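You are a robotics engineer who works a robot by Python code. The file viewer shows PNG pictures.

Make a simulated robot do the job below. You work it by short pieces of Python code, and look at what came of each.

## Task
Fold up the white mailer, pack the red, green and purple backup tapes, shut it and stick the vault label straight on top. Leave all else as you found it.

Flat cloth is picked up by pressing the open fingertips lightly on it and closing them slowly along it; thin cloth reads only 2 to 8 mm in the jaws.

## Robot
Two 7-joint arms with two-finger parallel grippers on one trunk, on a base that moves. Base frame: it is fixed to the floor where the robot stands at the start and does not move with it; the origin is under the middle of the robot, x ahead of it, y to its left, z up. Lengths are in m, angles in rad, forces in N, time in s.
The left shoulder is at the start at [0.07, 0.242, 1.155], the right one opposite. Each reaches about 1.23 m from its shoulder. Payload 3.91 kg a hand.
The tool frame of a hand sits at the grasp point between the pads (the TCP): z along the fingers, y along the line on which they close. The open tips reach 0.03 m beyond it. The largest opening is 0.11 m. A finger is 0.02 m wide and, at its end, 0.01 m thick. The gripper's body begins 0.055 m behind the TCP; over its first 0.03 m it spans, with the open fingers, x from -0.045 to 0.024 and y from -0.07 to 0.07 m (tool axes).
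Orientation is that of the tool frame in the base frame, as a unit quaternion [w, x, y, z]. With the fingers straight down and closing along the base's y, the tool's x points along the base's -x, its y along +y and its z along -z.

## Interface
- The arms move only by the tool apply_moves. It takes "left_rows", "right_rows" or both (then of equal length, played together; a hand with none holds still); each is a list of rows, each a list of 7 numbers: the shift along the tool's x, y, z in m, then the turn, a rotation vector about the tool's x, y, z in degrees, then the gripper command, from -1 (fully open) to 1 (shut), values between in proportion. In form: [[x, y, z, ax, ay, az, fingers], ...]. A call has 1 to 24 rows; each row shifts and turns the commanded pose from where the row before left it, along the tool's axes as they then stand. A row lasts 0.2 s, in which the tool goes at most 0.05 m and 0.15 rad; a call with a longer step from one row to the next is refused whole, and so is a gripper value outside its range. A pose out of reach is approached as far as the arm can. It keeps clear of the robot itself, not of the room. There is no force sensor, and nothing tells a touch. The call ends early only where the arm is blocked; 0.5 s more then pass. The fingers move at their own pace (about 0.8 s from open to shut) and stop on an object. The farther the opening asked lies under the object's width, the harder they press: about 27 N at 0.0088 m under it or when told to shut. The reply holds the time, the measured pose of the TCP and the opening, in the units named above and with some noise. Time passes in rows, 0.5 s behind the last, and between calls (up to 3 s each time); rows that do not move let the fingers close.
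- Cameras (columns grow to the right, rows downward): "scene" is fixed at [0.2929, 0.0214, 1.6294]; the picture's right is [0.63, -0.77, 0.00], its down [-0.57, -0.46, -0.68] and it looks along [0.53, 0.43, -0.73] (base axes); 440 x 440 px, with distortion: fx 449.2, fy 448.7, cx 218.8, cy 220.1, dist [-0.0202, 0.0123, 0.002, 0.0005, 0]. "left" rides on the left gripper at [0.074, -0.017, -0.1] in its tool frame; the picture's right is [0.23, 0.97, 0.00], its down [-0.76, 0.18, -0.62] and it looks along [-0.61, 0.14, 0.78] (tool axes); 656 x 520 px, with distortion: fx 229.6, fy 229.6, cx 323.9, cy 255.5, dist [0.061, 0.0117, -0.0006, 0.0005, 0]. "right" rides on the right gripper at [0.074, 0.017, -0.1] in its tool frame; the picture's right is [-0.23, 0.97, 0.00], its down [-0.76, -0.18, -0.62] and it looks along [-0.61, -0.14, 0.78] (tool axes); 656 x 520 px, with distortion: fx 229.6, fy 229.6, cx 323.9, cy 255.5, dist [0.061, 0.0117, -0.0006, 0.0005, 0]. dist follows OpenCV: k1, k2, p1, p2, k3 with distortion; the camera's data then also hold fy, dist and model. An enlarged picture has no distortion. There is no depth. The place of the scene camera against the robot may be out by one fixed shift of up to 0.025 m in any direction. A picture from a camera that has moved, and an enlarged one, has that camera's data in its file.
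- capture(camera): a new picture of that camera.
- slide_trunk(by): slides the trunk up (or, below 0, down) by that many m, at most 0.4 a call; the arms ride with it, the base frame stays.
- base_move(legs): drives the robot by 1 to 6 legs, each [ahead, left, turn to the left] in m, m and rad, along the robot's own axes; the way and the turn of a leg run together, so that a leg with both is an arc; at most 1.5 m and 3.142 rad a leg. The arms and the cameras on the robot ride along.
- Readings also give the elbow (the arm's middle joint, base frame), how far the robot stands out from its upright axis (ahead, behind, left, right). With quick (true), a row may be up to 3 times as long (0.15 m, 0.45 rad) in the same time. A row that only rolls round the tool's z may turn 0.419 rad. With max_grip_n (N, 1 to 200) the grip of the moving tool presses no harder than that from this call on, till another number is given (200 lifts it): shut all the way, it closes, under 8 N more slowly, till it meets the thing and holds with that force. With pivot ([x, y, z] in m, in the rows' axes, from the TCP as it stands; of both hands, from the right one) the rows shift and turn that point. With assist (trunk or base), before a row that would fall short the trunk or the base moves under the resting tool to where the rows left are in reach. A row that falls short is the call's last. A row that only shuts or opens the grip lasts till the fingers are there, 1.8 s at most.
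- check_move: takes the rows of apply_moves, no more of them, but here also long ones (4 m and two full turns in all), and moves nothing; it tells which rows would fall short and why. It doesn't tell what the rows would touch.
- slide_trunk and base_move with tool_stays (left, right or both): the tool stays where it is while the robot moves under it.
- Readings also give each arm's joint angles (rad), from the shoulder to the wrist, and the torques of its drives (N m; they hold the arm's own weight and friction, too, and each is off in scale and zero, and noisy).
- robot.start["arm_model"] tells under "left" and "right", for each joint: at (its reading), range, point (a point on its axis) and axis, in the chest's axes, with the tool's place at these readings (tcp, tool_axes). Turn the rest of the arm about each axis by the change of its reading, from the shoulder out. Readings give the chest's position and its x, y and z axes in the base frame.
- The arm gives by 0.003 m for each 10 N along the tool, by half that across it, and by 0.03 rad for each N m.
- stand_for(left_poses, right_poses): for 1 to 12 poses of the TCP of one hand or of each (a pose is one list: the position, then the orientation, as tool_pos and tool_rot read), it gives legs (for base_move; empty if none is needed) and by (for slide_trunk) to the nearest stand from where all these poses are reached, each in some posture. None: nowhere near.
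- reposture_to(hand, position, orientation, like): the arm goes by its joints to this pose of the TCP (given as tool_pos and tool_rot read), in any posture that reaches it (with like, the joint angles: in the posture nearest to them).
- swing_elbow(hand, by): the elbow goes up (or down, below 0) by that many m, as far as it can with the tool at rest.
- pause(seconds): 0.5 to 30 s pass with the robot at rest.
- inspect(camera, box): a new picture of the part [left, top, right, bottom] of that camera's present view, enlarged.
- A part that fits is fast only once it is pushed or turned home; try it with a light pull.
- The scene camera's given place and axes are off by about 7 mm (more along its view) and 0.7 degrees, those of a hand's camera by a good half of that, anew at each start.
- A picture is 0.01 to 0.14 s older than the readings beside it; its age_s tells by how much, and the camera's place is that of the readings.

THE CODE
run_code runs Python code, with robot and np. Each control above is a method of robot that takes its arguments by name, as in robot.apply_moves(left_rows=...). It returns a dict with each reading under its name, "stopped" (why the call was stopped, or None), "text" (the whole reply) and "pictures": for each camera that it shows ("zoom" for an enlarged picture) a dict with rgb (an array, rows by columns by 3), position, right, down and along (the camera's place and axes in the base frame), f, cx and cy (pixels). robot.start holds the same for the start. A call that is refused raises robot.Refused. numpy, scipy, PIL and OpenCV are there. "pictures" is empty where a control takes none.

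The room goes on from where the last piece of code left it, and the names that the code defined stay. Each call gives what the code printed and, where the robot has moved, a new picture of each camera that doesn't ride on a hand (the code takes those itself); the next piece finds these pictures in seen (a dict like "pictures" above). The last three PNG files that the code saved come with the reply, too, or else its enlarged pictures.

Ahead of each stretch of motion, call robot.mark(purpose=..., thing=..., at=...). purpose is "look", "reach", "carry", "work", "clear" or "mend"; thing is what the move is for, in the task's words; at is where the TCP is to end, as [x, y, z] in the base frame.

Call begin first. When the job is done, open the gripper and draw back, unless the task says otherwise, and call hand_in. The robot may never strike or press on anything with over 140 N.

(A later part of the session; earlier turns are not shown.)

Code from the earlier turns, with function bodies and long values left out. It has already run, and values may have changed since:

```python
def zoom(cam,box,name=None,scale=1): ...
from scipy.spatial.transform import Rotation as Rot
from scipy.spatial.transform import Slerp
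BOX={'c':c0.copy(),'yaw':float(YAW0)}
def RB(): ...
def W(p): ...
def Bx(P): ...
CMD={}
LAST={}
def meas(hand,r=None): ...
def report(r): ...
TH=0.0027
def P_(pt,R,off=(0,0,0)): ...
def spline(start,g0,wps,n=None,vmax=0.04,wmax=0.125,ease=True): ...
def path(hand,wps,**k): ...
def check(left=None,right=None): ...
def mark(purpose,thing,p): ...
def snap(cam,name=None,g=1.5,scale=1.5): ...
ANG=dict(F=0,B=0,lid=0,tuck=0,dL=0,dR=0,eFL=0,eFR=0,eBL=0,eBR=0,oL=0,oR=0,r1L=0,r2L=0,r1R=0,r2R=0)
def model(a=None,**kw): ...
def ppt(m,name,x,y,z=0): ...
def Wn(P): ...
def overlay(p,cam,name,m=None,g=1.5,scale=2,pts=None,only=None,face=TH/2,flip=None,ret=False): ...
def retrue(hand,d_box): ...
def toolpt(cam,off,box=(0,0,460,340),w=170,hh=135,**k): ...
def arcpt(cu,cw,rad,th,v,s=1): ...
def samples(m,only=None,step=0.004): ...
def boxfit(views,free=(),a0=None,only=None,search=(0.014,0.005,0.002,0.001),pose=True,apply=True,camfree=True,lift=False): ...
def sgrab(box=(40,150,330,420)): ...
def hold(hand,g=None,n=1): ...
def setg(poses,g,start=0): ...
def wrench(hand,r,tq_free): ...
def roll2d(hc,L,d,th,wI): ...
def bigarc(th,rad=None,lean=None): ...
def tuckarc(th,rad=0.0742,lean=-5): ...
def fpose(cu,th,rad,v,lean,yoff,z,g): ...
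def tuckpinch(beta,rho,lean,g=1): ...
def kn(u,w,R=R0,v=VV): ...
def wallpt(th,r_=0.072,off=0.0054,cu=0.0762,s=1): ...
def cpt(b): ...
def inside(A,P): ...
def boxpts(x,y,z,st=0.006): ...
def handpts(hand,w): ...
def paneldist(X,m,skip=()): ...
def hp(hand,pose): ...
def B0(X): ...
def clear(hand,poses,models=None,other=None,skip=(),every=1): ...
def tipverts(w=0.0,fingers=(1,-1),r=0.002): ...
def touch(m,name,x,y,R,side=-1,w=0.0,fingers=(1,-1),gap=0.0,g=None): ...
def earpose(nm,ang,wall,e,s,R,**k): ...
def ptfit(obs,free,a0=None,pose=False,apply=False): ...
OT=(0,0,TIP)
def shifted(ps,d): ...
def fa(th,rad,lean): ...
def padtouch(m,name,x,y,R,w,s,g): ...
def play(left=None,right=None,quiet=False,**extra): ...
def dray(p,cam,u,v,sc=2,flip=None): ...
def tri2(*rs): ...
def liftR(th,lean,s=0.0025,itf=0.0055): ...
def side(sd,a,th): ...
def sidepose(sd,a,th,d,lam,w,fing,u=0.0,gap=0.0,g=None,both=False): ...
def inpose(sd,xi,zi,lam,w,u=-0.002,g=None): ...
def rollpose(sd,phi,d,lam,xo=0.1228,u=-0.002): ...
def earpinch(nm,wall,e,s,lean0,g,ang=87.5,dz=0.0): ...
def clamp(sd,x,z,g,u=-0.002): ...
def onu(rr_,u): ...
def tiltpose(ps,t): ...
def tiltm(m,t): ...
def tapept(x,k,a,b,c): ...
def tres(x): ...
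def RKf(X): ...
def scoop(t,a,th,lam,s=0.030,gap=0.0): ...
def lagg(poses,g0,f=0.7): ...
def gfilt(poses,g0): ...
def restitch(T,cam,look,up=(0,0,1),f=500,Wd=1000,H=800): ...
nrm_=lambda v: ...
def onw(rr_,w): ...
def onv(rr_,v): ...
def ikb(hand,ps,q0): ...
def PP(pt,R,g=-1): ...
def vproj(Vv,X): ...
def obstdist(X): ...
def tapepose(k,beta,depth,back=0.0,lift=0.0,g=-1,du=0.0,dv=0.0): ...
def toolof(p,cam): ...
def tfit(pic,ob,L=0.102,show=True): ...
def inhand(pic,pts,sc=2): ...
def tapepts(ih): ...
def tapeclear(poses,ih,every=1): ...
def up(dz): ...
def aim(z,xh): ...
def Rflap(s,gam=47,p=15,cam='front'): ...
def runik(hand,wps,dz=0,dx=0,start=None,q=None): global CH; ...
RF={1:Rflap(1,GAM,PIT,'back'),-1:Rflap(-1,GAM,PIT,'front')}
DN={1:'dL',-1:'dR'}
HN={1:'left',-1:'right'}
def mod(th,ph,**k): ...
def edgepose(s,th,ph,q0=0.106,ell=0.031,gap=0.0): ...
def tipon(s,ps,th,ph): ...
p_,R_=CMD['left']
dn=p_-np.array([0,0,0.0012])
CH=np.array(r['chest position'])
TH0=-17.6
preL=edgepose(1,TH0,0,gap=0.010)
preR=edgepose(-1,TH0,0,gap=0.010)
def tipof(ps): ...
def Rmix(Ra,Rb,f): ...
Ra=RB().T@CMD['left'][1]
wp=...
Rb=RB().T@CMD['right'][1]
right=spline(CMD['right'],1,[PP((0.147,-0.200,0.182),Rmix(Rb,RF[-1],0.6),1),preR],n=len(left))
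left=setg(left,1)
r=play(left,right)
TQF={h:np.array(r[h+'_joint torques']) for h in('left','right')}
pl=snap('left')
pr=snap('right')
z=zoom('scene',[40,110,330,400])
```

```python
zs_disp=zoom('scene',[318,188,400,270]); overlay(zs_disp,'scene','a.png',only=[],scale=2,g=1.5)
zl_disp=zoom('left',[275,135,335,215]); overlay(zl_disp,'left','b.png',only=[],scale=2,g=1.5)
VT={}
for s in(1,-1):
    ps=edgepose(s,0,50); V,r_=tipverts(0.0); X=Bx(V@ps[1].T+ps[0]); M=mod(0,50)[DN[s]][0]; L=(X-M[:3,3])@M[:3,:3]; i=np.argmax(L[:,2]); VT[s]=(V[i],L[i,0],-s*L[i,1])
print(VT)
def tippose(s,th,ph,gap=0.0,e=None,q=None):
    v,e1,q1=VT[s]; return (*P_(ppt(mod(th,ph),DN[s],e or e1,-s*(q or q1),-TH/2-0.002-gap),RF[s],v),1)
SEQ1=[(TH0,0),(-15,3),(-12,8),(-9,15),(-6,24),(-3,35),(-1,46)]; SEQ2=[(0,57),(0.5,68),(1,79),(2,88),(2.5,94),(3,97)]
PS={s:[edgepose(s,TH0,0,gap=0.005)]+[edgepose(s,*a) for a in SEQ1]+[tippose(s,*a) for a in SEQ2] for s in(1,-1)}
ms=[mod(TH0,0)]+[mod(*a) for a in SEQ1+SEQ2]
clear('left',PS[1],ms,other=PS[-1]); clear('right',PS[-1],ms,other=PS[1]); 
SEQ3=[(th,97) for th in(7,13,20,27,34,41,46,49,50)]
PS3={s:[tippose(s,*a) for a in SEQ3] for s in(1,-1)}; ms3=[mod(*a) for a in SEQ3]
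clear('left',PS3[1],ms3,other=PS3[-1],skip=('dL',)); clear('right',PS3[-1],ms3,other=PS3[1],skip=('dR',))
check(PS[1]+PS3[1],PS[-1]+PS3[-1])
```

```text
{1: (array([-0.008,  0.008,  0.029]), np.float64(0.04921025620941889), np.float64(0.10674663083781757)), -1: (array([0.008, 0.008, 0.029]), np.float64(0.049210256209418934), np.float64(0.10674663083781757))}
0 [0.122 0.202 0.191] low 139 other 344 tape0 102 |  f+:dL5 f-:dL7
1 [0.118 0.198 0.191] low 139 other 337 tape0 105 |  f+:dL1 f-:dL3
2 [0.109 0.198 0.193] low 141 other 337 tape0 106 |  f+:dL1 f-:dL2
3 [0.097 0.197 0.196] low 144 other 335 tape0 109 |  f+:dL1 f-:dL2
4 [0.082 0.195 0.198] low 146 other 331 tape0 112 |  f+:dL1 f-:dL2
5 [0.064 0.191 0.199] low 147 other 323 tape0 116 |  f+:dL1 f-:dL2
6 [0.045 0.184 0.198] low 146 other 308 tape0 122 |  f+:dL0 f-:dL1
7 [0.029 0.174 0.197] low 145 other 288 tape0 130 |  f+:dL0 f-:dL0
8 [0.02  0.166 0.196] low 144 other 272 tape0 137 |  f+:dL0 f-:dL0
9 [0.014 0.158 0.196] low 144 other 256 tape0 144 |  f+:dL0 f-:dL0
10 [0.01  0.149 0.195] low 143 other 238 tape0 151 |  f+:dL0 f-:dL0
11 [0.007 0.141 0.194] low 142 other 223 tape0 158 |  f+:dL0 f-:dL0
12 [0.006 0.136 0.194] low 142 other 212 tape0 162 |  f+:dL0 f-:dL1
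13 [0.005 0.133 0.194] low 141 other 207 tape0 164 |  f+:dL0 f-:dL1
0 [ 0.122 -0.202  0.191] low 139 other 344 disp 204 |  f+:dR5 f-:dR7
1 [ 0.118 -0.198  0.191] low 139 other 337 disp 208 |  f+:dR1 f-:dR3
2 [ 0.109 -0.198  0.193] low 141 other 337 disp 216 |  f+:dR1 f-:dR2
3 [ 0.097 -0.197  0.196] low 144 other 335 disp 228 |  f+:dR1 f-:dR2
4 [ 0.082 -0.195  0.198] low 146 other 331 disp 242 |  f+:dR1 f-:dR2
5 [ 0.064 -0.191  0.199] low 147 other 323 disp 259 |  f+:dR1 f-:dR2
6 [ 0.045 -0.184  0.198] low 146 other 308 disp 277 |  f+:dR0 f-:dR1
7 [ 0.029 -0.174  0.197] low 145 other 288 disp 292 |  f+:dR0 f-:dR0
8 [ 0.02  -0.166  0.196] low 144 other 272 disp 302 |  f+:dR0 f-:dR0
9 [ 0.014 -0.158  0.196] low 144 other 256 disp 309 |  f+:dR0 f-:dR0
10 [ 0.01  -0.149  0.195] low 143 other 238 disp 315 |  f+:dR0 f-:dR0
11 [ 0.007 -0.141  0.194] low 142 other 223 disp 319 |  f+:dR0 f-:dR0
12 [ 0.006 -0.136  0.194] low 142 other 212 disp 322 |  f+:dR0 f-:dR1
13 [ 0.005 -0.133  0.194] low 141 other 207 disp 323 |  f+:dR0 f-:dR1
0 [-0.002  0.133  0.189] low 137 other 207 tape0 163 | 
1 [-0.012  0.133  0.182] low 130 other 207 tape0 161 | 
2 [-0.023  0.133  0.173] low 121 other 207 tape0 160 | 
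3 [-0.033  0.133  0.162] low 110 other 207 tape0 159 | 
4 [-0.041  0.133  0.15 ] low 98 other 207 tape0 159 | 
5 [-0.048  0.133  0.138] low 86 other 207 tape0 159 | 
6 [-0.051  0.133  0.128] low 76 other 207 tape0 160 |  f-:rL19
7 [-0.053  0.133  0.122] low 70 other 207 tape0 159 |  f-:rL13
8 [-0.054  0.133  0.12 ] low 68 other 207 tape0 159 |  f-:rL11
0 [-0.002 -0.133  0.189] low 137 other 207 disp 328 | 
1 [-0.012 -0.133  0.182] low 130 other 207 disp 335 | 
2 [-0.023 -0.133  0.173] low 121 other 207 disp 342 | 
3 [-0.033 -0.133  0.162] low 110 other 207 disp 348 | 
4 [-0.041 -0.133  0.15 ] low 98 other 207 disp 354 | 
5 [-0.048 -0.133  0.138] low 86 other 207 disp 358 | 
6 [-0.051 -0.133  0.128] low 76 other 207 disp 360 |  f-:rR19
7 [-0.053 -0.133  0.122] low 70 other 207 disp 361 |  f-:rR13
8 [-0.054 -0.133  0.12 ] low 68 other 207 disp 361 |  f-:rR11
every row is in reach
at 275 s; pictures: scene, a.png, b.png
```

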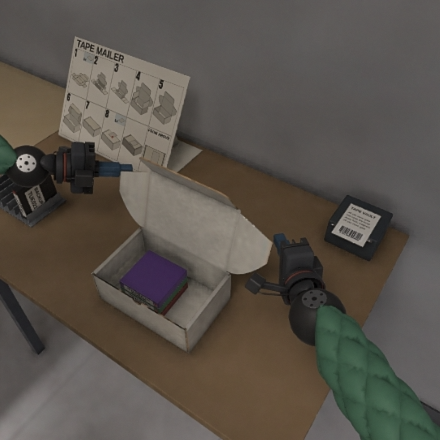

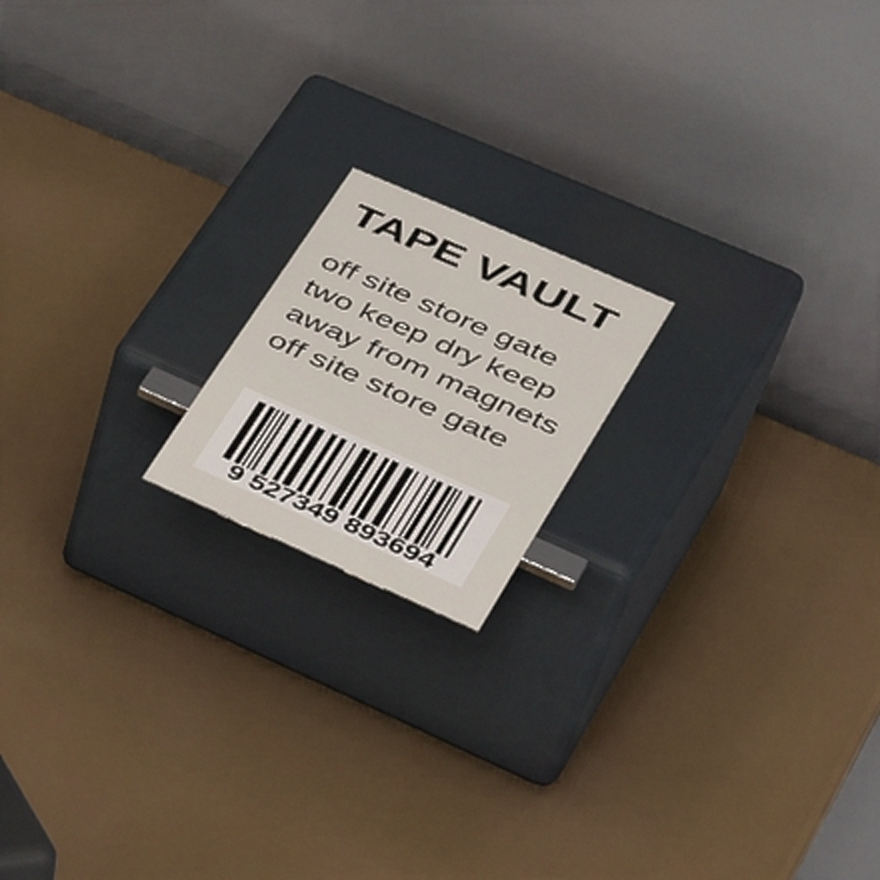

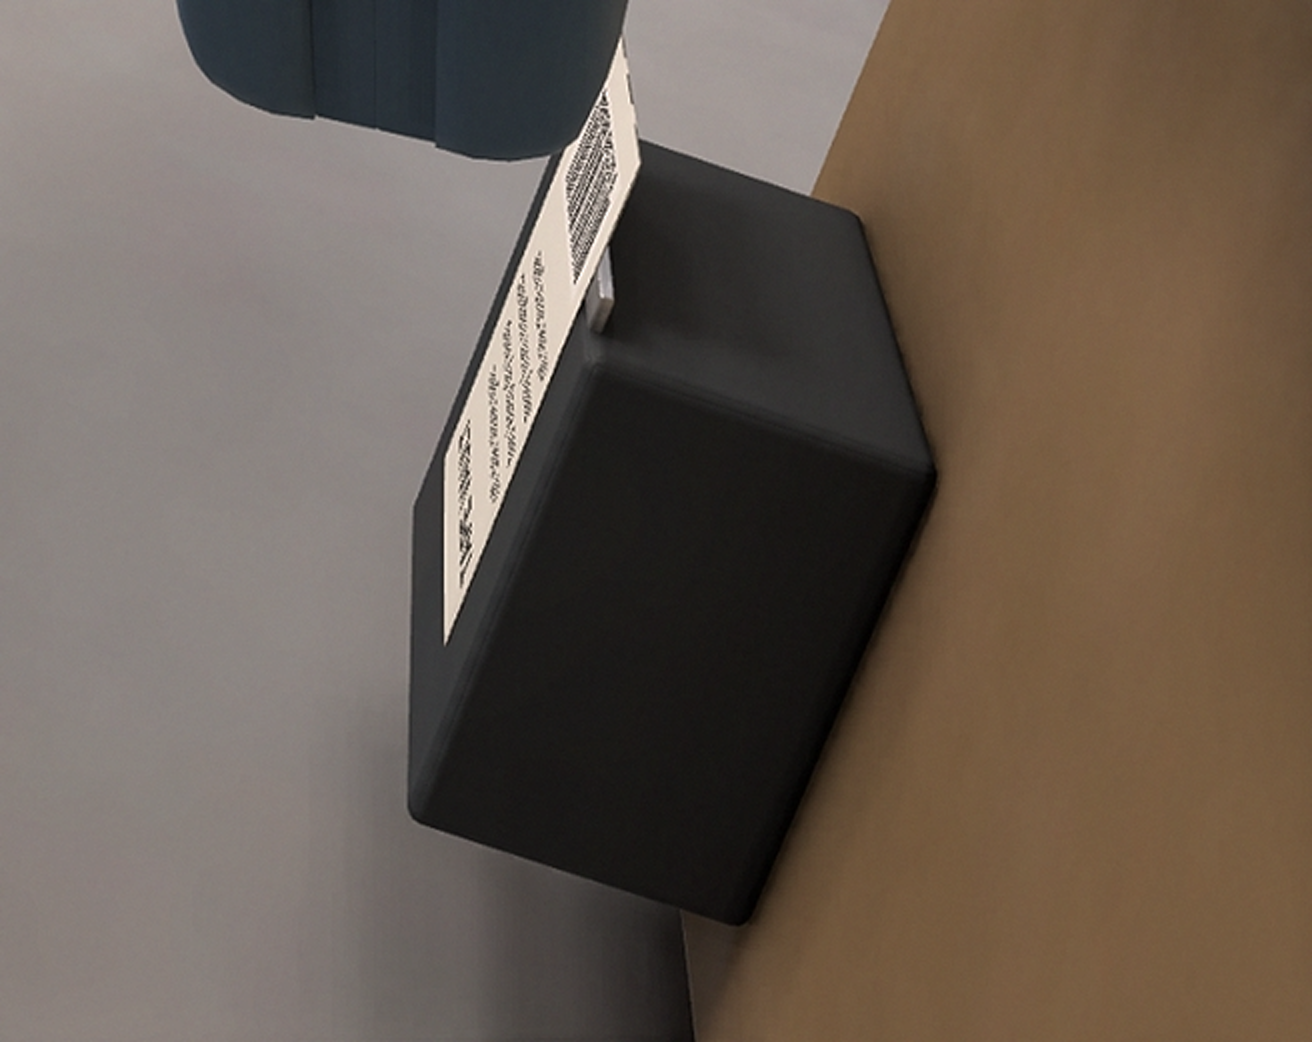

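```python
mark('work','dust flaps of the white mailer',PS[1][-1][0])
r=play(PS[1],PS[-1]); print(wrench('left',r,TQF['left']),wrench('right',r,TQF['right']))
m_=mod(3,97)
pl=snap('left'); overlay(pl,'left','a.png',m=m_,only=['F','B','rL','oL','lid','dL','tuck'],scale=2)
pr=snap('right'); overlay(pr,'right','b.png',m=m_,only=['F','B','rR','oR','lid','dR','dL','tuck'],scale=2)
z=zoom('scene',[40,110,330,400]); overlay(z,'scene','c.png',m=m_,only=['F','B','dL','dR','rR','rL','lid','tuck'])
```

```text
left box [0.0042 0.1384 0.1952] err mm [-0.7  5.1  1.7] rot [0.6 0.1 0.8] w 0.0 q [ 0.93  1.06 -1.83  2.17 -0.97 -0.63  0.39] elb [-0.25  0.69  0.48]
right box [ 0.0056 -0.1385  0.1947] err mm [ 0.8 -5.2  1.2] rot [-0.5 -0.2 -0.8] w 0.0 q [ 0.5   1.01 -1.3   2.14  2.37  0.39  0.03] elb [-0.36 -0.68  0.39]
[ 7.1 14.2  2.2] [  7.5 -12.5  -1.5]
at 279 s; pictures: scene, a.png, b.png, c.png
```

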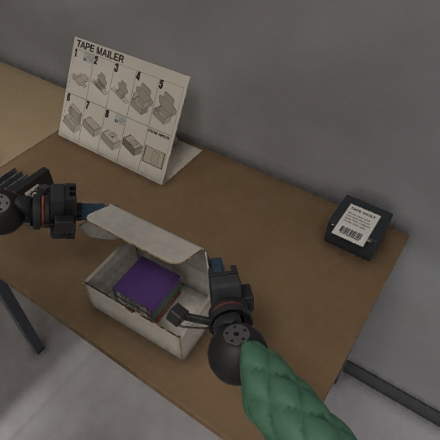

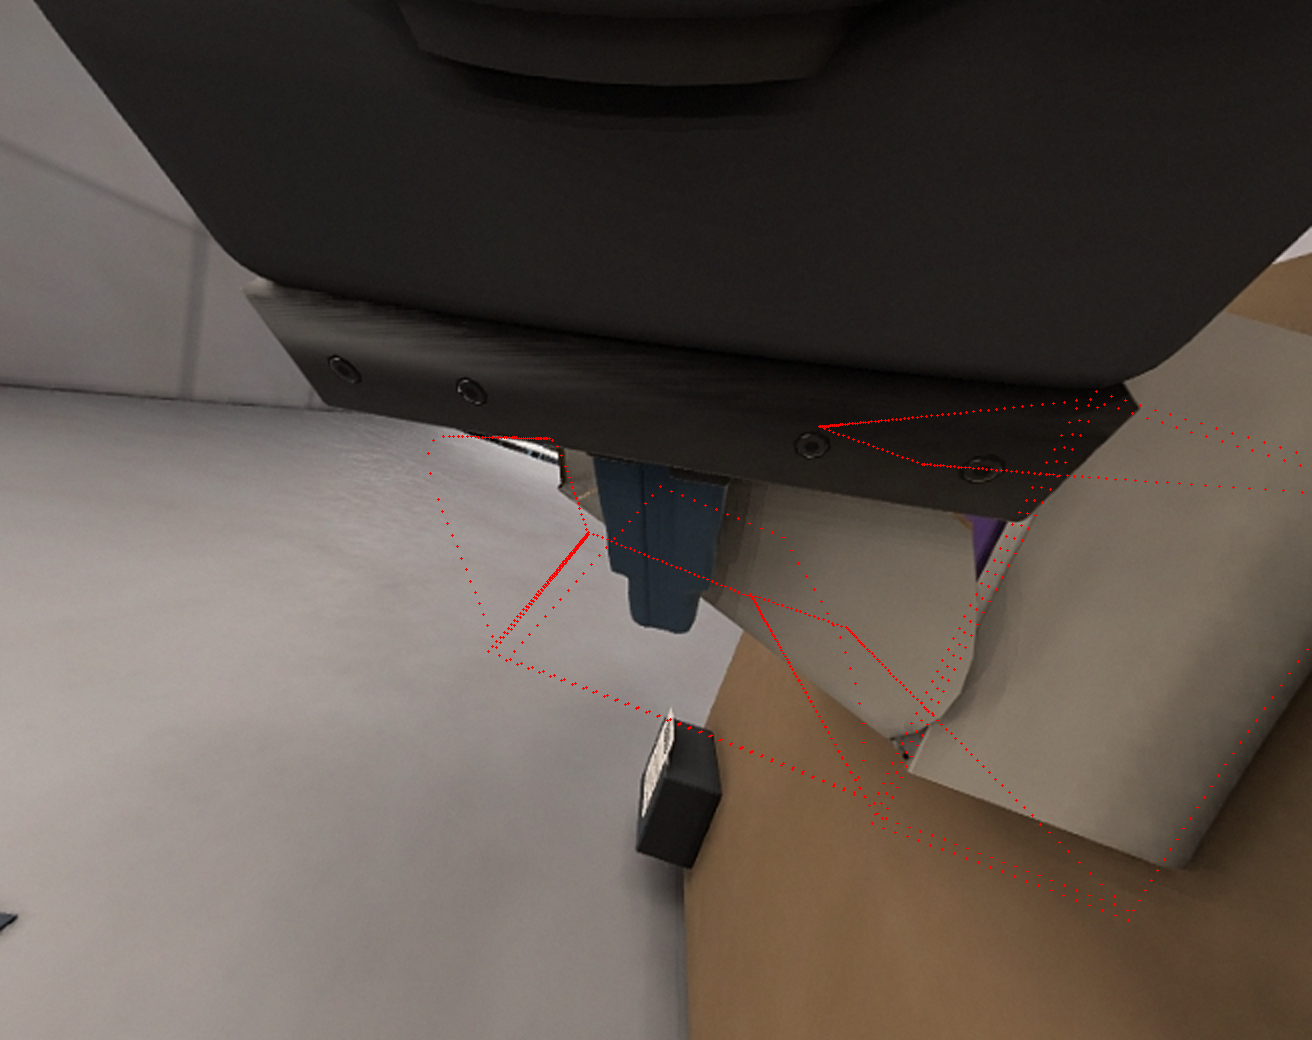

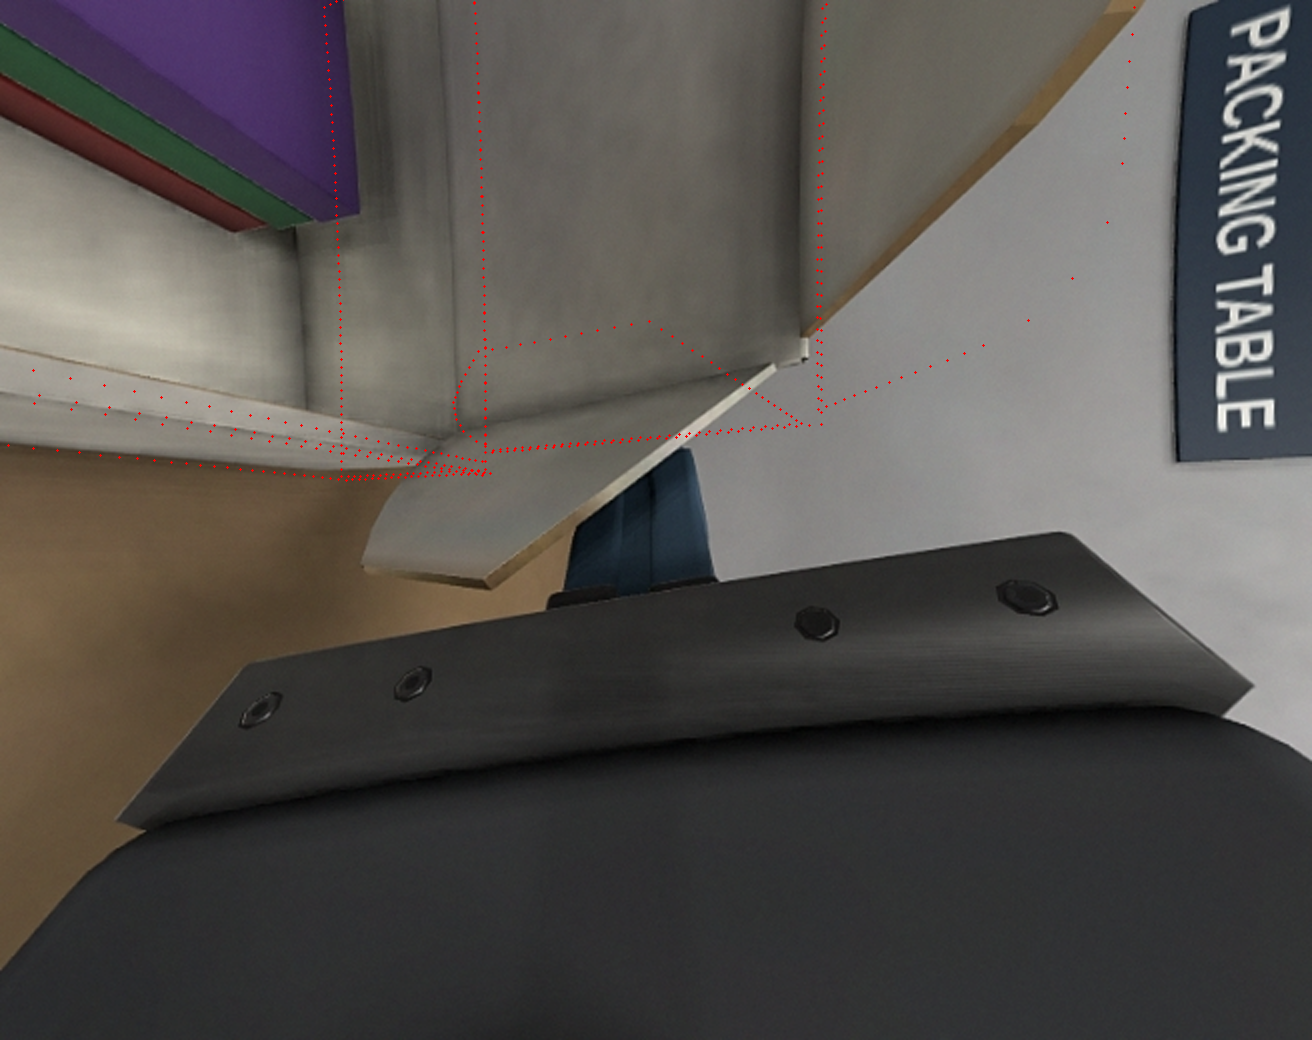

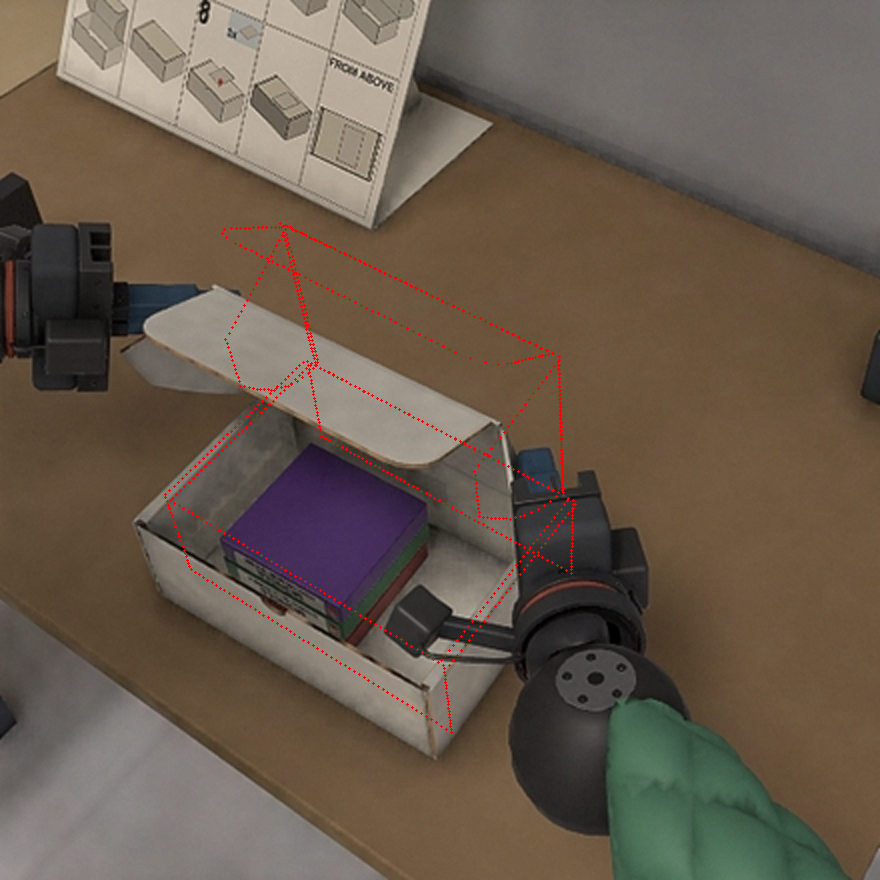

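```python
z1=zoom('scene',[70,190,230,370]); overlay(z1,'scene','c.png',only=[],scale=2)
zl=zoom('left',[60,100,400,330]); overlay(zl,'left','a.png',only=[],scale=2,g=2)
zr=zoom('right',[150,140,430,330]); overlay(zr,'right','b.png',only=[],scale=2,g=1.8)
```

```text
at 279 s; pictures: c.png, a.png, b.png
```

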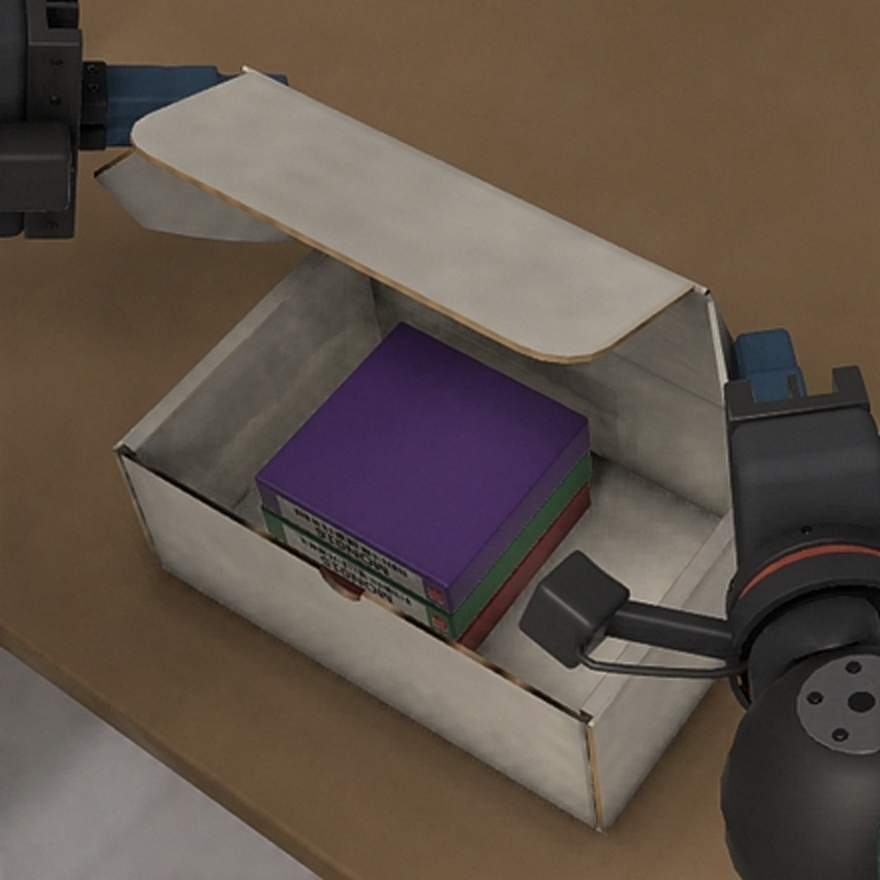

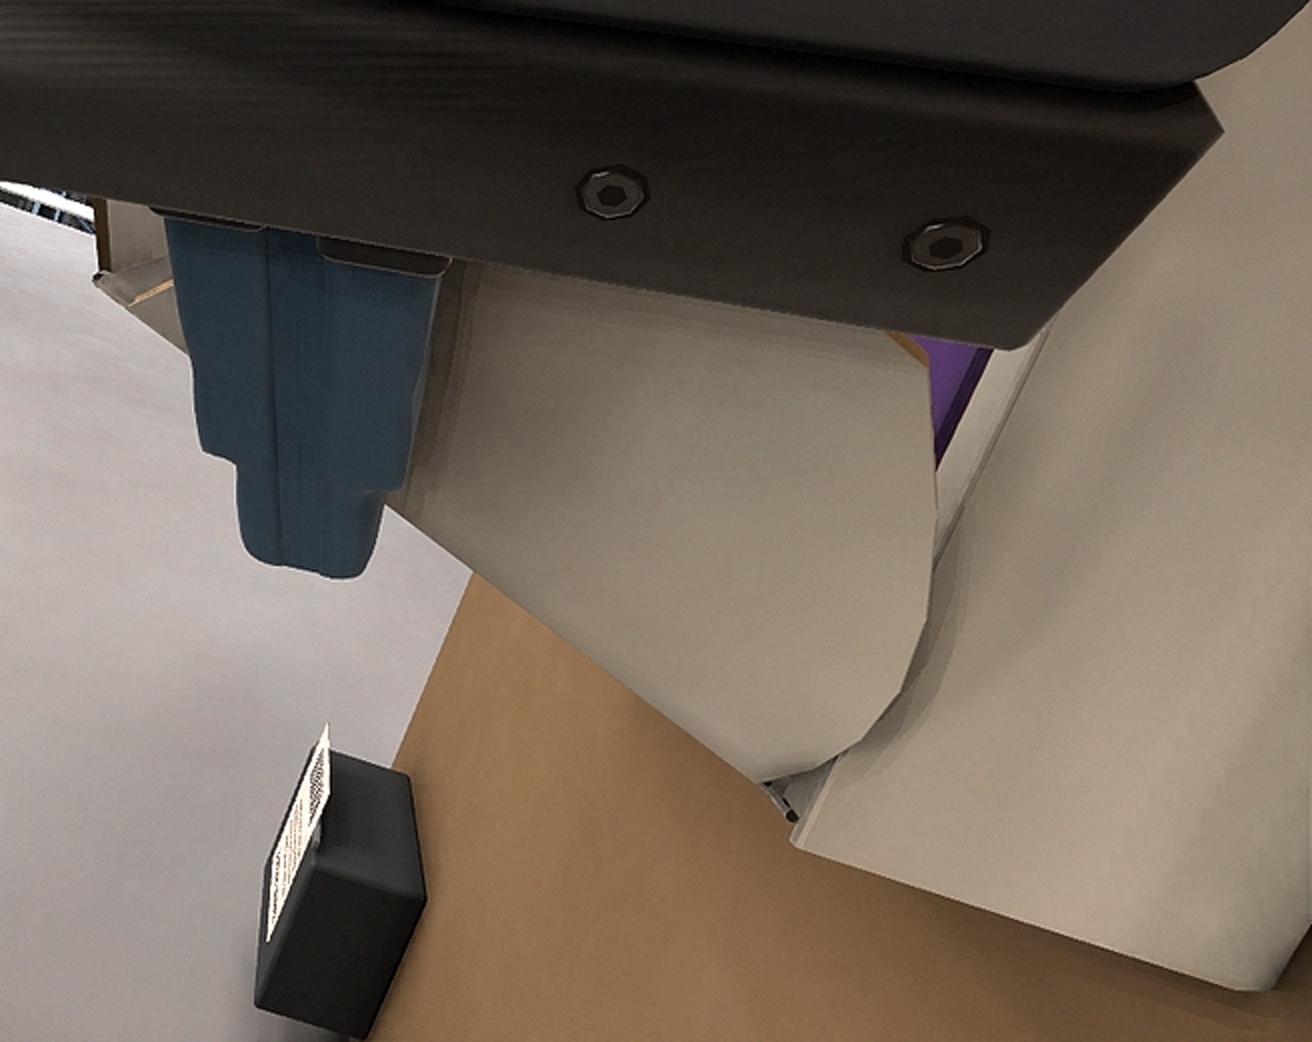

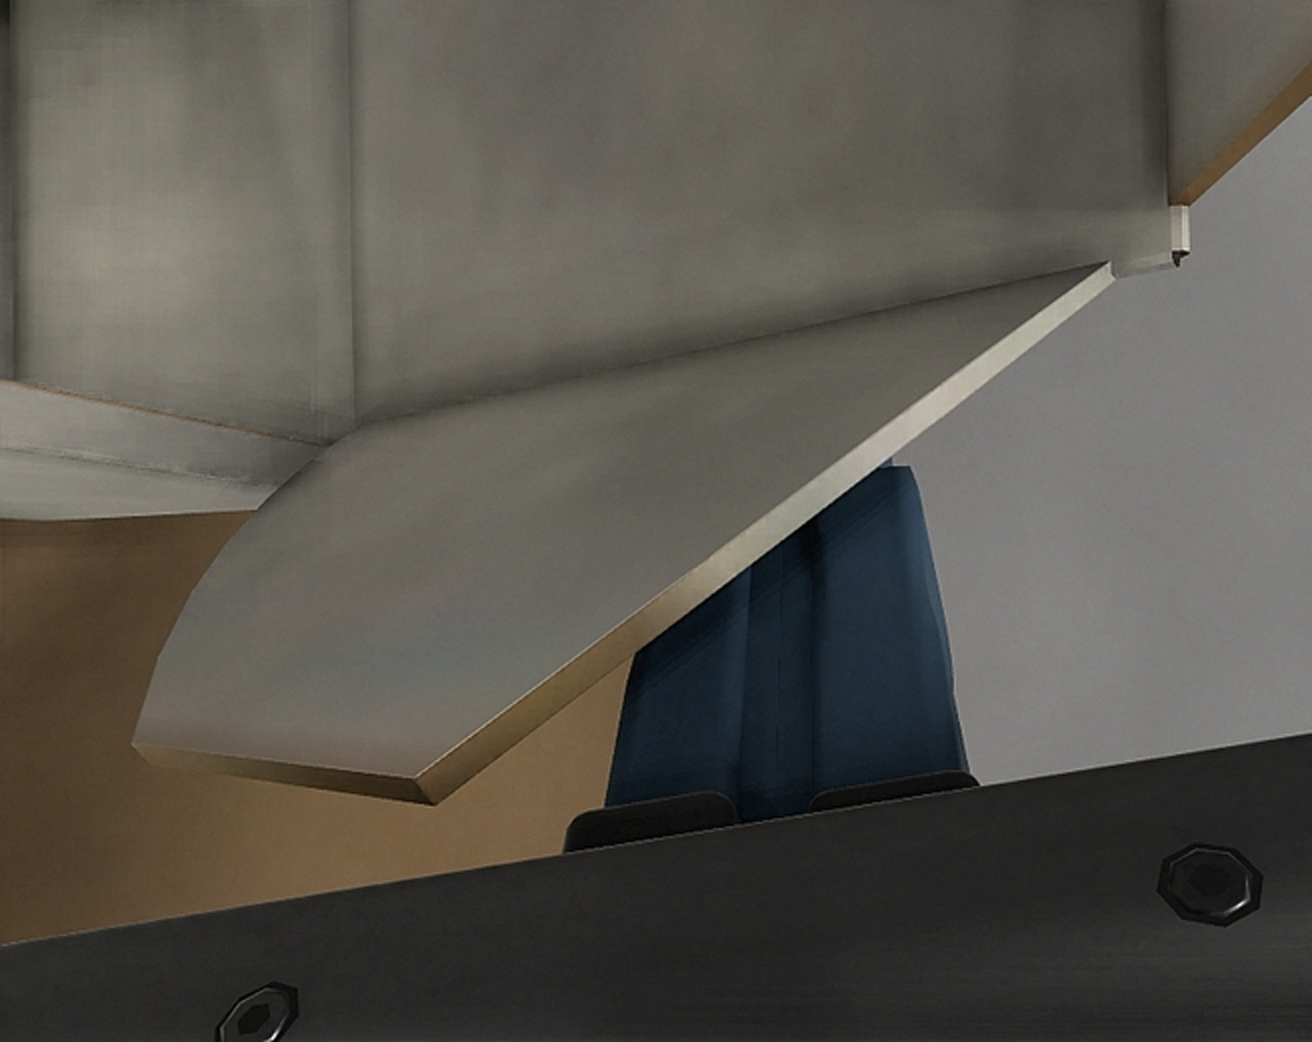

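```python
BOXprev=dict(c=BOX['c'].copy(),yaw=BOX['yaw']); ANGprev=dict(ANG)
obs=[('scene',z1,'F',0.0889,-0.1176,120,452),('scene',z1,'F',0.0889,0.1176,589,720),('scene',z1,'base',-0.0772,-0.1208,600,828),('scene',z1,'base',-0.0772,0.1208,161,566),
('scene',z1,'lid',0.149,0.1096,245,70),('scene',z1,'lid',0.149,-0.1096,709,292),('scene',z1,'dL',0.0794,-0.1144,96,175),('scene',z1,'dL',0.0794,-0.0655,139,227),
('right',zr,'dR',0.0794,0.1144,427,790),('right',zr,'dR',0.0794,0.0655,140,755),('right',zr,'lid',0.149,-0.1096,1181,257),('right',zr,'dR',0,0.1422,1110,268),
('left',zl,'lid',0.149,0.1096,98,277),('left',zl,'oL',0.0895,-0.0775,795,838),('left',zl,'dL',0.0,-0.003,765,782)]
ptfit(obs,('lid','dL','dR','B'),a0=dict(ANG,B=90,lid=20,dL=45,dR=45),pose=True,apply=True)
T=sgrab((60,180,260,380))
boxfit([('scene',T)],free=('lid','F','tuck','dL'),only=['base','F','lid','dL','oR','oL','tuck'],search=(0.006,0.002,0.001))
overlay(z1,'scene','c.png',scale=2,only=['F','B','dL','dR','rR','rL','lid','tuck','base']); overlay(zl,'left','a.png',scale=2,g=2,only=['oL','rL','dL','lid','B']); overlay(zr,'right','b.png',scale=2,g=1.8,only=['oR','rR','dR','lid','B','tuck'])
for s in(1,-1):
    ps=meas(HN[s]); P=hp(HN[s],(*ps,1)); X=np.r_[P['f+'],P['f-']]; M=model()[DN[s]][0]; L=(X-M[:3,3])@M[:3,:3]; ins=inside(np.array(model()[DN[s]][1]),L[:,:2]); i=np.argmax(np.where(ins,L[:,2],-9)); print(s,tipof(ps),'closest e,q,gap',L[i,0],-s*L[i,1],-L[i,2]-TH/2,'tool',(Wn(X[i:i+1])[0]-ps[0])@ps[1])
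print(ANG)
```

```text
{'lid': 16.2, 'dL': 48.0, 'dR': 52.9, 'B': 91.7} shift [-21.9   2. ] 1.73 res mm [0.9 1.5 2.5 0.9 1.3 0.9 1.7 0.8 0.8 1.  1.9 1.6 1.4 1.9 0.6]
shift mm [-0.1 -0.7] yaw -0.32 {'lid': np.float64(16.3), 'F': np.float64(89.6), 'tuck': np.float64(49.7), 'dL': np.float64(47.5)} cams [0. 0. 0.] med 0.1 {'F': 141, 'base': 70, 'dL': 26, 'lid': 11, 'oL': 19, 'oR': 31, 'tuck': 118}
1 [0.0513 0.1158 0.1875] closest e,q,gap 0.0022212330108353955 0.09277875287173382 -0.00242832881871307 tool [-0.01  -0.01   0.031]
-1 [ 0.0469 -0.1208  0.1871] closest e,q,gap 0.008252972895746682 0.09367740072492023 -0.0009176914698183627 tool [ 0.01  -0.01   0.031]
{'F': 89.63628220319262, 'B': 91.67548158099805, 'lid': 16.34784386034718, 'tuck': 49.74373206224051, 'dL': 47.48943467169344, 'dR': 52.93924113690061, 'eFL': 85.5, 'eFR': 90.32394746530419, 'eBL': 85, 'eBR': 89.7670271085607, 'oL': 90, 'oR': 90, 'r1L': 90, 'r2L': 90, 'r1R': 92, 'r2R': 88}
at 279 s; pictures: c.png, a.png, b.png
```

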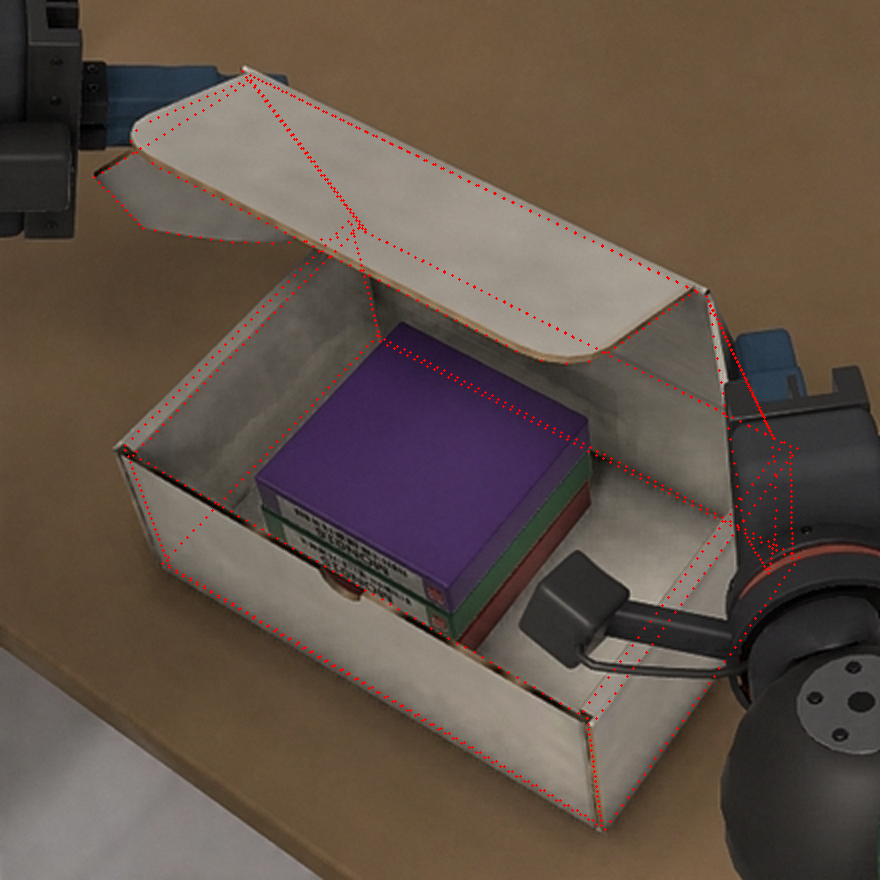

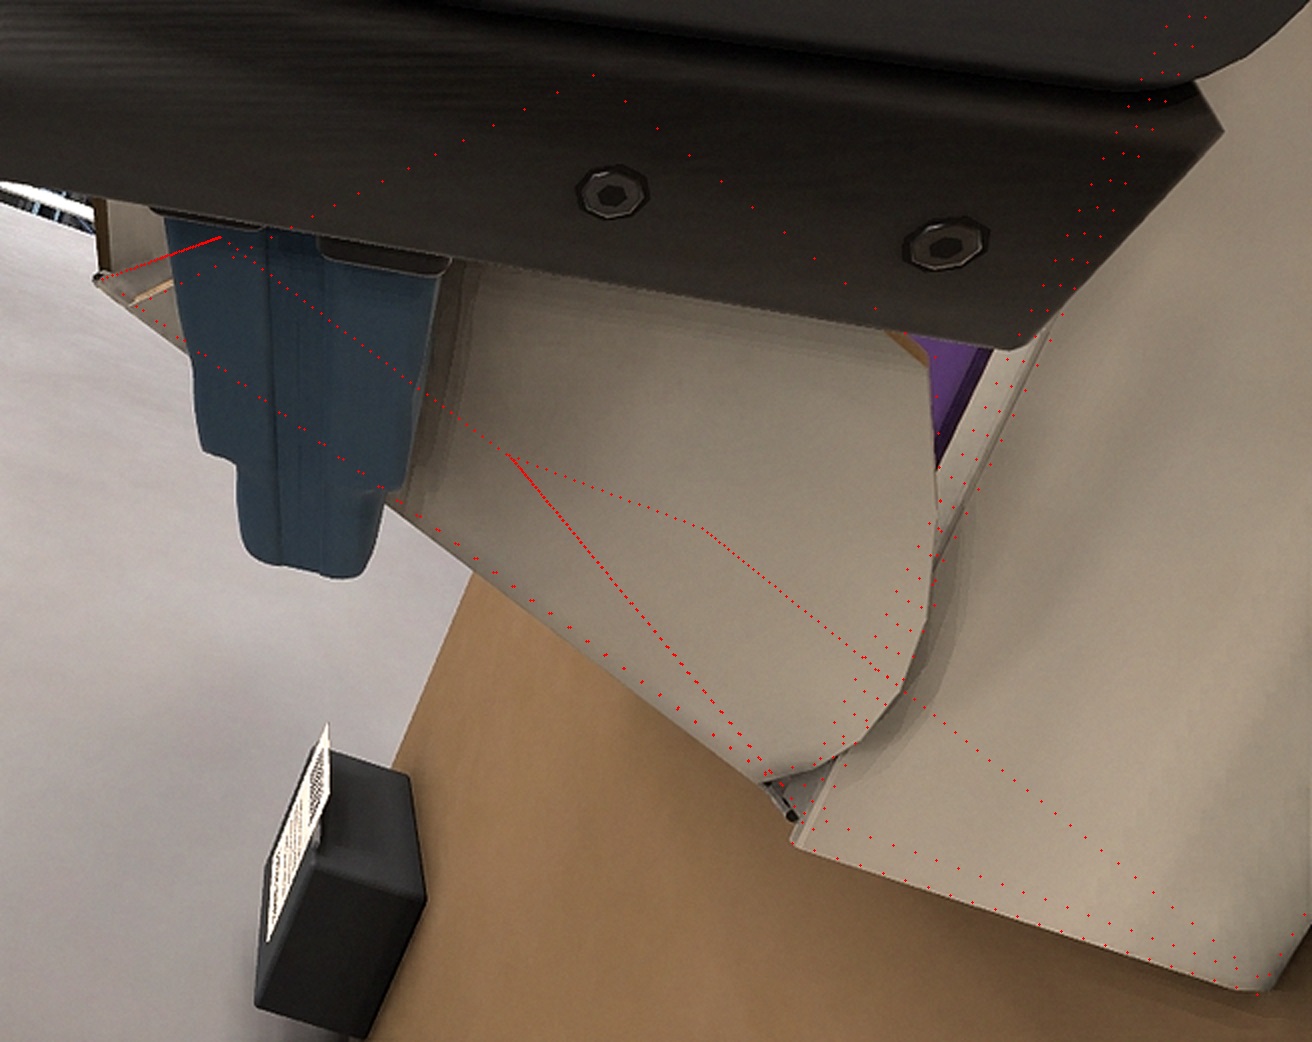

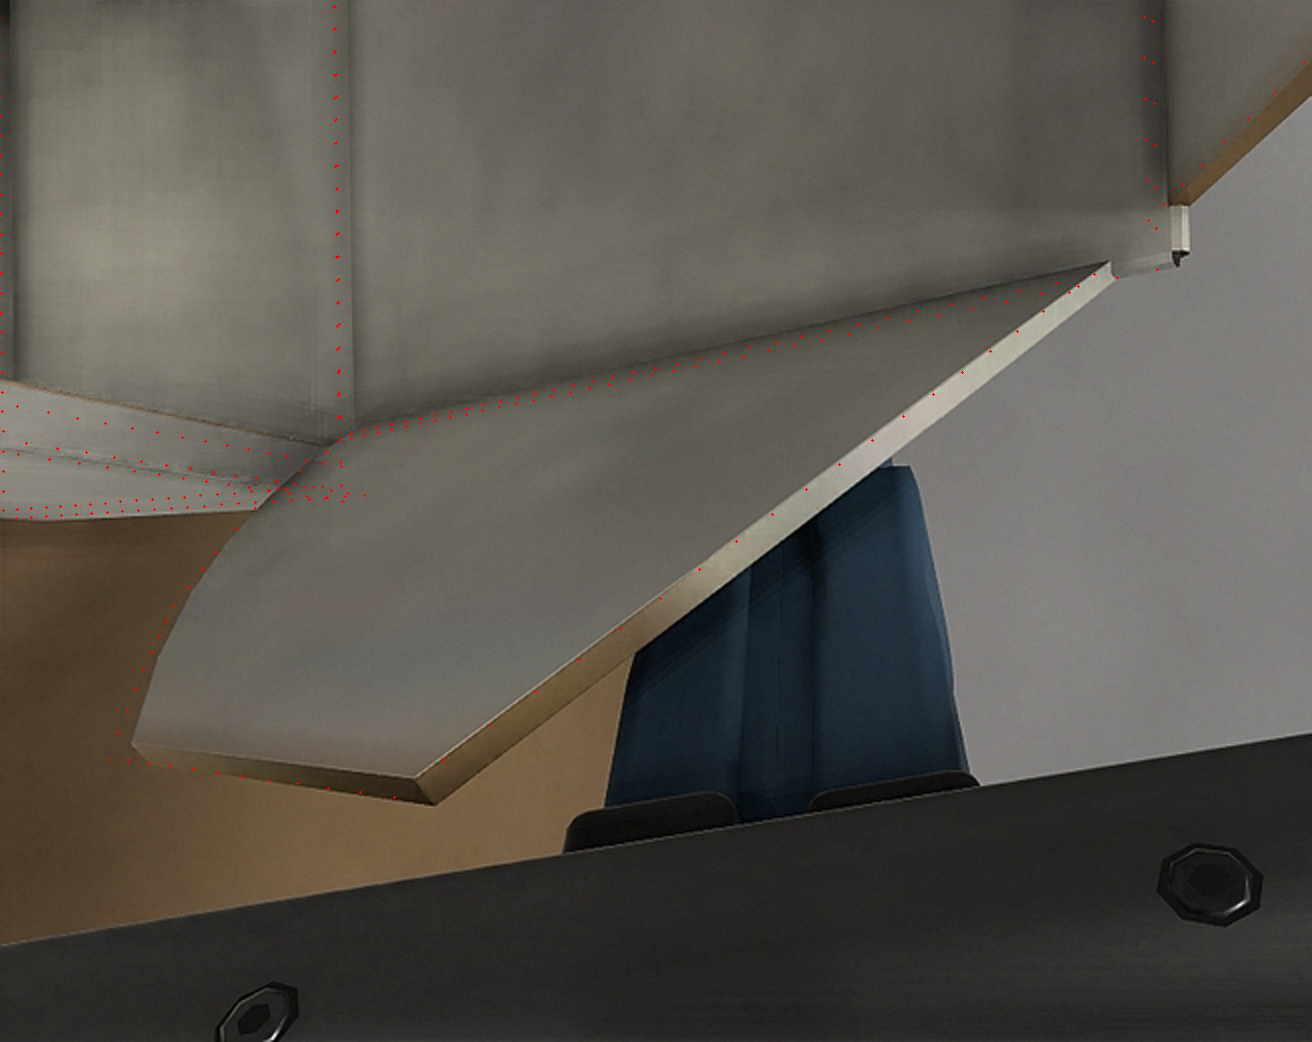

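```python
RFold=dict(RF); GAM,PIT=78,8
RF={1:Rflap(1,GAM,PIT,'back'),-1:Rflap(-1,GAM,PIT,'front')}
EK=dict(q0=0.097,ell=0.037)
pre={s:edgepose(s,4,24,gap=0.010,**EK) for s in(1,-1)}
PB={}
for s in(1,-1):
    t0=tipof(CMD[HN[s]]); R0=RB().T@CMD[HN[s]][1]; print(s,t0,tipof(pre[s]))
    PB[s]=spline(CMD[HN[s]],1,[PP(t0+(0.004,s*0.02,0),R0,1),PP((0.064,s*0.172,0.183),Rmix(R0,RF[s],0.35),1),pre[s]],n=9)
ms=[mod(np.interp(i,[0,5],[18,4]),np.interp(i,[0,7],[50,27])) for i in range(9)]
clear('left',PB[1],ms,other=PB[-1]); clear('right',PB[-1],ms,other=PB[1])
for s in(1,-1):
    ps=edgepose(s,4,80,**EK); V,r_=tipverts(0.0); X=Bx(V@ps[1].T+ps[0]); M=mod(4,80)[DN[s]][0]; L=(X-M[:3,3])@M[:3,:3]; i=np.argmax(L[:,2]); VT[s]=(V[i],L[i,0],-s*L[i,1]); print(VT[s],tipon(s,ps,4,80))
SEQ3=[(4,88),(4,96)]+[(th,97) for th in(7,13,20,27,34,41,46,49)]
PS3={s:[tippose(s,*a) for a in SEQ3] for s in(1,-1)}; ms3=[mod(*a) for a in SEQ3]
clear('left',PS3[1],ms3,other=PS3[-1]); clear('right',PS3[-1],ms3,other=PS3[1])
check(PB[1]+PS3[1],PB[-1]+PS3[-1])
```

```text
1 [0.0516 0.1103 0.186 ] [0.0787 0.1958 0.1797]
-1 [ 0.046  -0.1152  0.186 ] [ 0.0787 -0.1958  0.1797]
0 [0.032 0.139 0.194] low 141 other 222 tape0 157 |  f+:dL0 f-:dL0 body:dL10
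1 [0.035 0.158 0.193] low 141 other 259 tape0 141 |  f+:dL14 f-:dL11
2 [0.037 0.178 0.191] low 138 other 300 tape0 124 |  f-:dL19
3 [0.039 0.189 0.189] low 134 other 326 tape0 118 |  f-:dL19
4 [0.04  0.195 0.188] low 132 other 327 tape0 118 |  f+:dL18 f-:dL17
5 [0.042 0.199 0.186] low 129 other 318 tape0 121 |  f+:dL16 f-:dL16
6 [0.045 0.202 0.185] low 127 other 307 tape0 126 |  f+:dL15 f-:dL15
7 [0.048 0.202 0.184] low 125 other 297 tape0 132 |  f+:dL13 f-:dL13
8 [0.049 0.202 0.184] low 125 other 293 tape0 134 |  f+:dL13 f-:dL12
0 [ 0.025 -0.142  0.194] low 141 other 222 disp 320 |  f+:dR0 f-:dR0 body:dR16
1 [ 0.029 -0.16   0.193] low 141 other 259 disp 311 |  f+:dR12 f-:dR9
2 [ 0.034 -0.178  0.192] low 138 other 300 disp 300 |  f+:dR18 f-:dR16
3 [ 0.038 -0.188  0.189] low 134 other 326 disp 293 |  f+:dR19 f-:dR18
4 [ 0.042 -0.194  0.188] low 132 other 327 disp 287 |  f+:dR17 f-:dR17
5 [ 0.045 -0.198  0.186] low 129 other 318 disp 283 |  f+:dR16 f-:dR16
6 [ 0.047 -0.201  0.185] low 127 other 307 disp 279 |  f+:dR15 f-:dR15
7 [ 0.048 -0.202  0.184] low 125 other 297 disp 278 |  f+:dR13 f-:dR13
8 [ 0.049 -0.202  0.184] low 125 other 293 disp 278 |  f+:dR13 f-:dR12
(array([-0.008, -0.008,  0.029]), np.float64(0.046721499752371984), np.float64(0.08190245719637107)) [ 0.0467  0.0819 -0.0001]
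(array([ 0.008, -0.008,  0.029]), np.float64(0.046721499752371894), np.float64(0.08190245719637107)) [ 0.0467  0.0819 -0.0001]
0 [-0.001  0.128  0.181] low 121 other 148 tape0 219 |  f+:dL0 f-:dL0
1 [-0.002  0.122  0.181] low 121 other 135 tape0 224 |  f+:dL0 f-:dL0
2 [-0.006  0.121  0.178] low 119 other 134 tape0 226 |  f+:dL0 f-:dL0
3 [-0.013  0.121  0.171] low 112 other 134 tape0 229 |  f+:dL0 f-:dL0
4 [-0.021  0.121  0.163] low 104 other 134 tape0 231 |  f+:dL0 f-:dL0 body:oL16
5 [-0.028  0.121  0.154] low 95 other 134 tape0 232 |  f+:dL0 f-:dL0 body:oL16
6 [-0.034  0.121  0.144] low 85 other 134 tape0 233 |  f+:dL0 f-:dL0 body:tuck9
7 [-0.038  0.121  0.133] low 74 other 134 tape0 234 |  f+:dL0 f-:dL0 body:tuck4
8 [-0.041  0.121  0.125] low 66 other 134 tray 233 |  f+:dL0 f-:dL0 body:tuck3
9 [-0.042  0.121  0.121] low 61 other 134 tray 232 |  f+:dL0 f-:dL0 body:tuck3
0 [-0.001 -0.128  0.181] low 121 other 148 disp 337 |  f+:dR0 f-:dR0
1 [-0.002 -0.122  0.181] low 121 other 135 disp 339 |  f+:dR0 f-:dR0
2 [-0.006 -0.121  0.178] low 119 other 134 disp 342 |  f+:dR0 f-:dR0
3 [-0.013 -0.121  0.171] low 112 other 134 disp 347 |  f+:dR0 f-:dR0
4 [-0.021 -0.121  0.163] low 104 other 134 disp 352 |  f+:dR0 f-:dR0 body:oR16
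5 [-0.028 -0.121  0.154] low 95 other 134 disp 357 |  f+:dR0 f-:dR0 body:oR16
6 [-0.034 -0.121  0.144] low 85 other 134 disp 360 |  f+:dR0 f-:dR0 body:tuck9
7 [-0.038 -0.121  0.133] low 74 other 134 disp 363 |  f+:dR0 f-:dR0 body:tuck4
8 [-0.041 -0.121  0.125] low 66 other 134 disp 364 |  f+:dR0 f-:dR0 body:tuck3
9 [-0.042 -0.121  0.121] low 61 other 134 disp 364 |  f+:dR0 f-:dR0 body:tuck3
every row is in reach
at 279 s; pictures: scene
```

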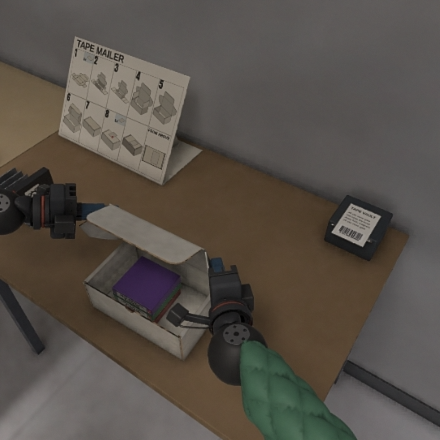

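```python
mark('mend','dust flaps of the white mailer',pre[1][0])
r=play(PB[1],PB[-1]); TQF={h:np.array(r[h+'_joint torques']) for h in('left','right')}
T=sgrab((60,150,280,380))
z=zoom('scene',[40,130,310,400]); pl=snap('left'); pr=snap('right')
m_=mod(4,26)
overlay(pl,'left','a.png',m=m_,only=['F','B','rL','oL','lid','dL','tuck'],scale=2)
overlay(pr,'right','b.png',m=m_,only=['F','B','rR','oR','lid','dR','dL','tuck'],scale=2)
overlay(z,'scene','c.png',m=m_,only=['F','B','dL','dR','rR','rL','lid','tuck'])
```

```text
left box [0.0481 0.204  0.1836] err mm [-0.5  1.8 -0.4] rot [-0.  -0.1  0.3] w 0.0 q [ 0.78  1.02 -1.75  2.16 -0.89 -1.2   0.38] elb [-0.23  0.69  0.44]
right box [ 0.0473 -0.2014  0.1836] err mm [-1.4  0.8 -0.4] rot [ 0.1 -0.1  0.4] w 0.0 q [ 0.29  0.94 -1.12  2.12  2.22  0.82  0.14] elb [-0.4  -0.65  0.34]
at 281 s; pictures: scene, a.png, b.png, c.png
```

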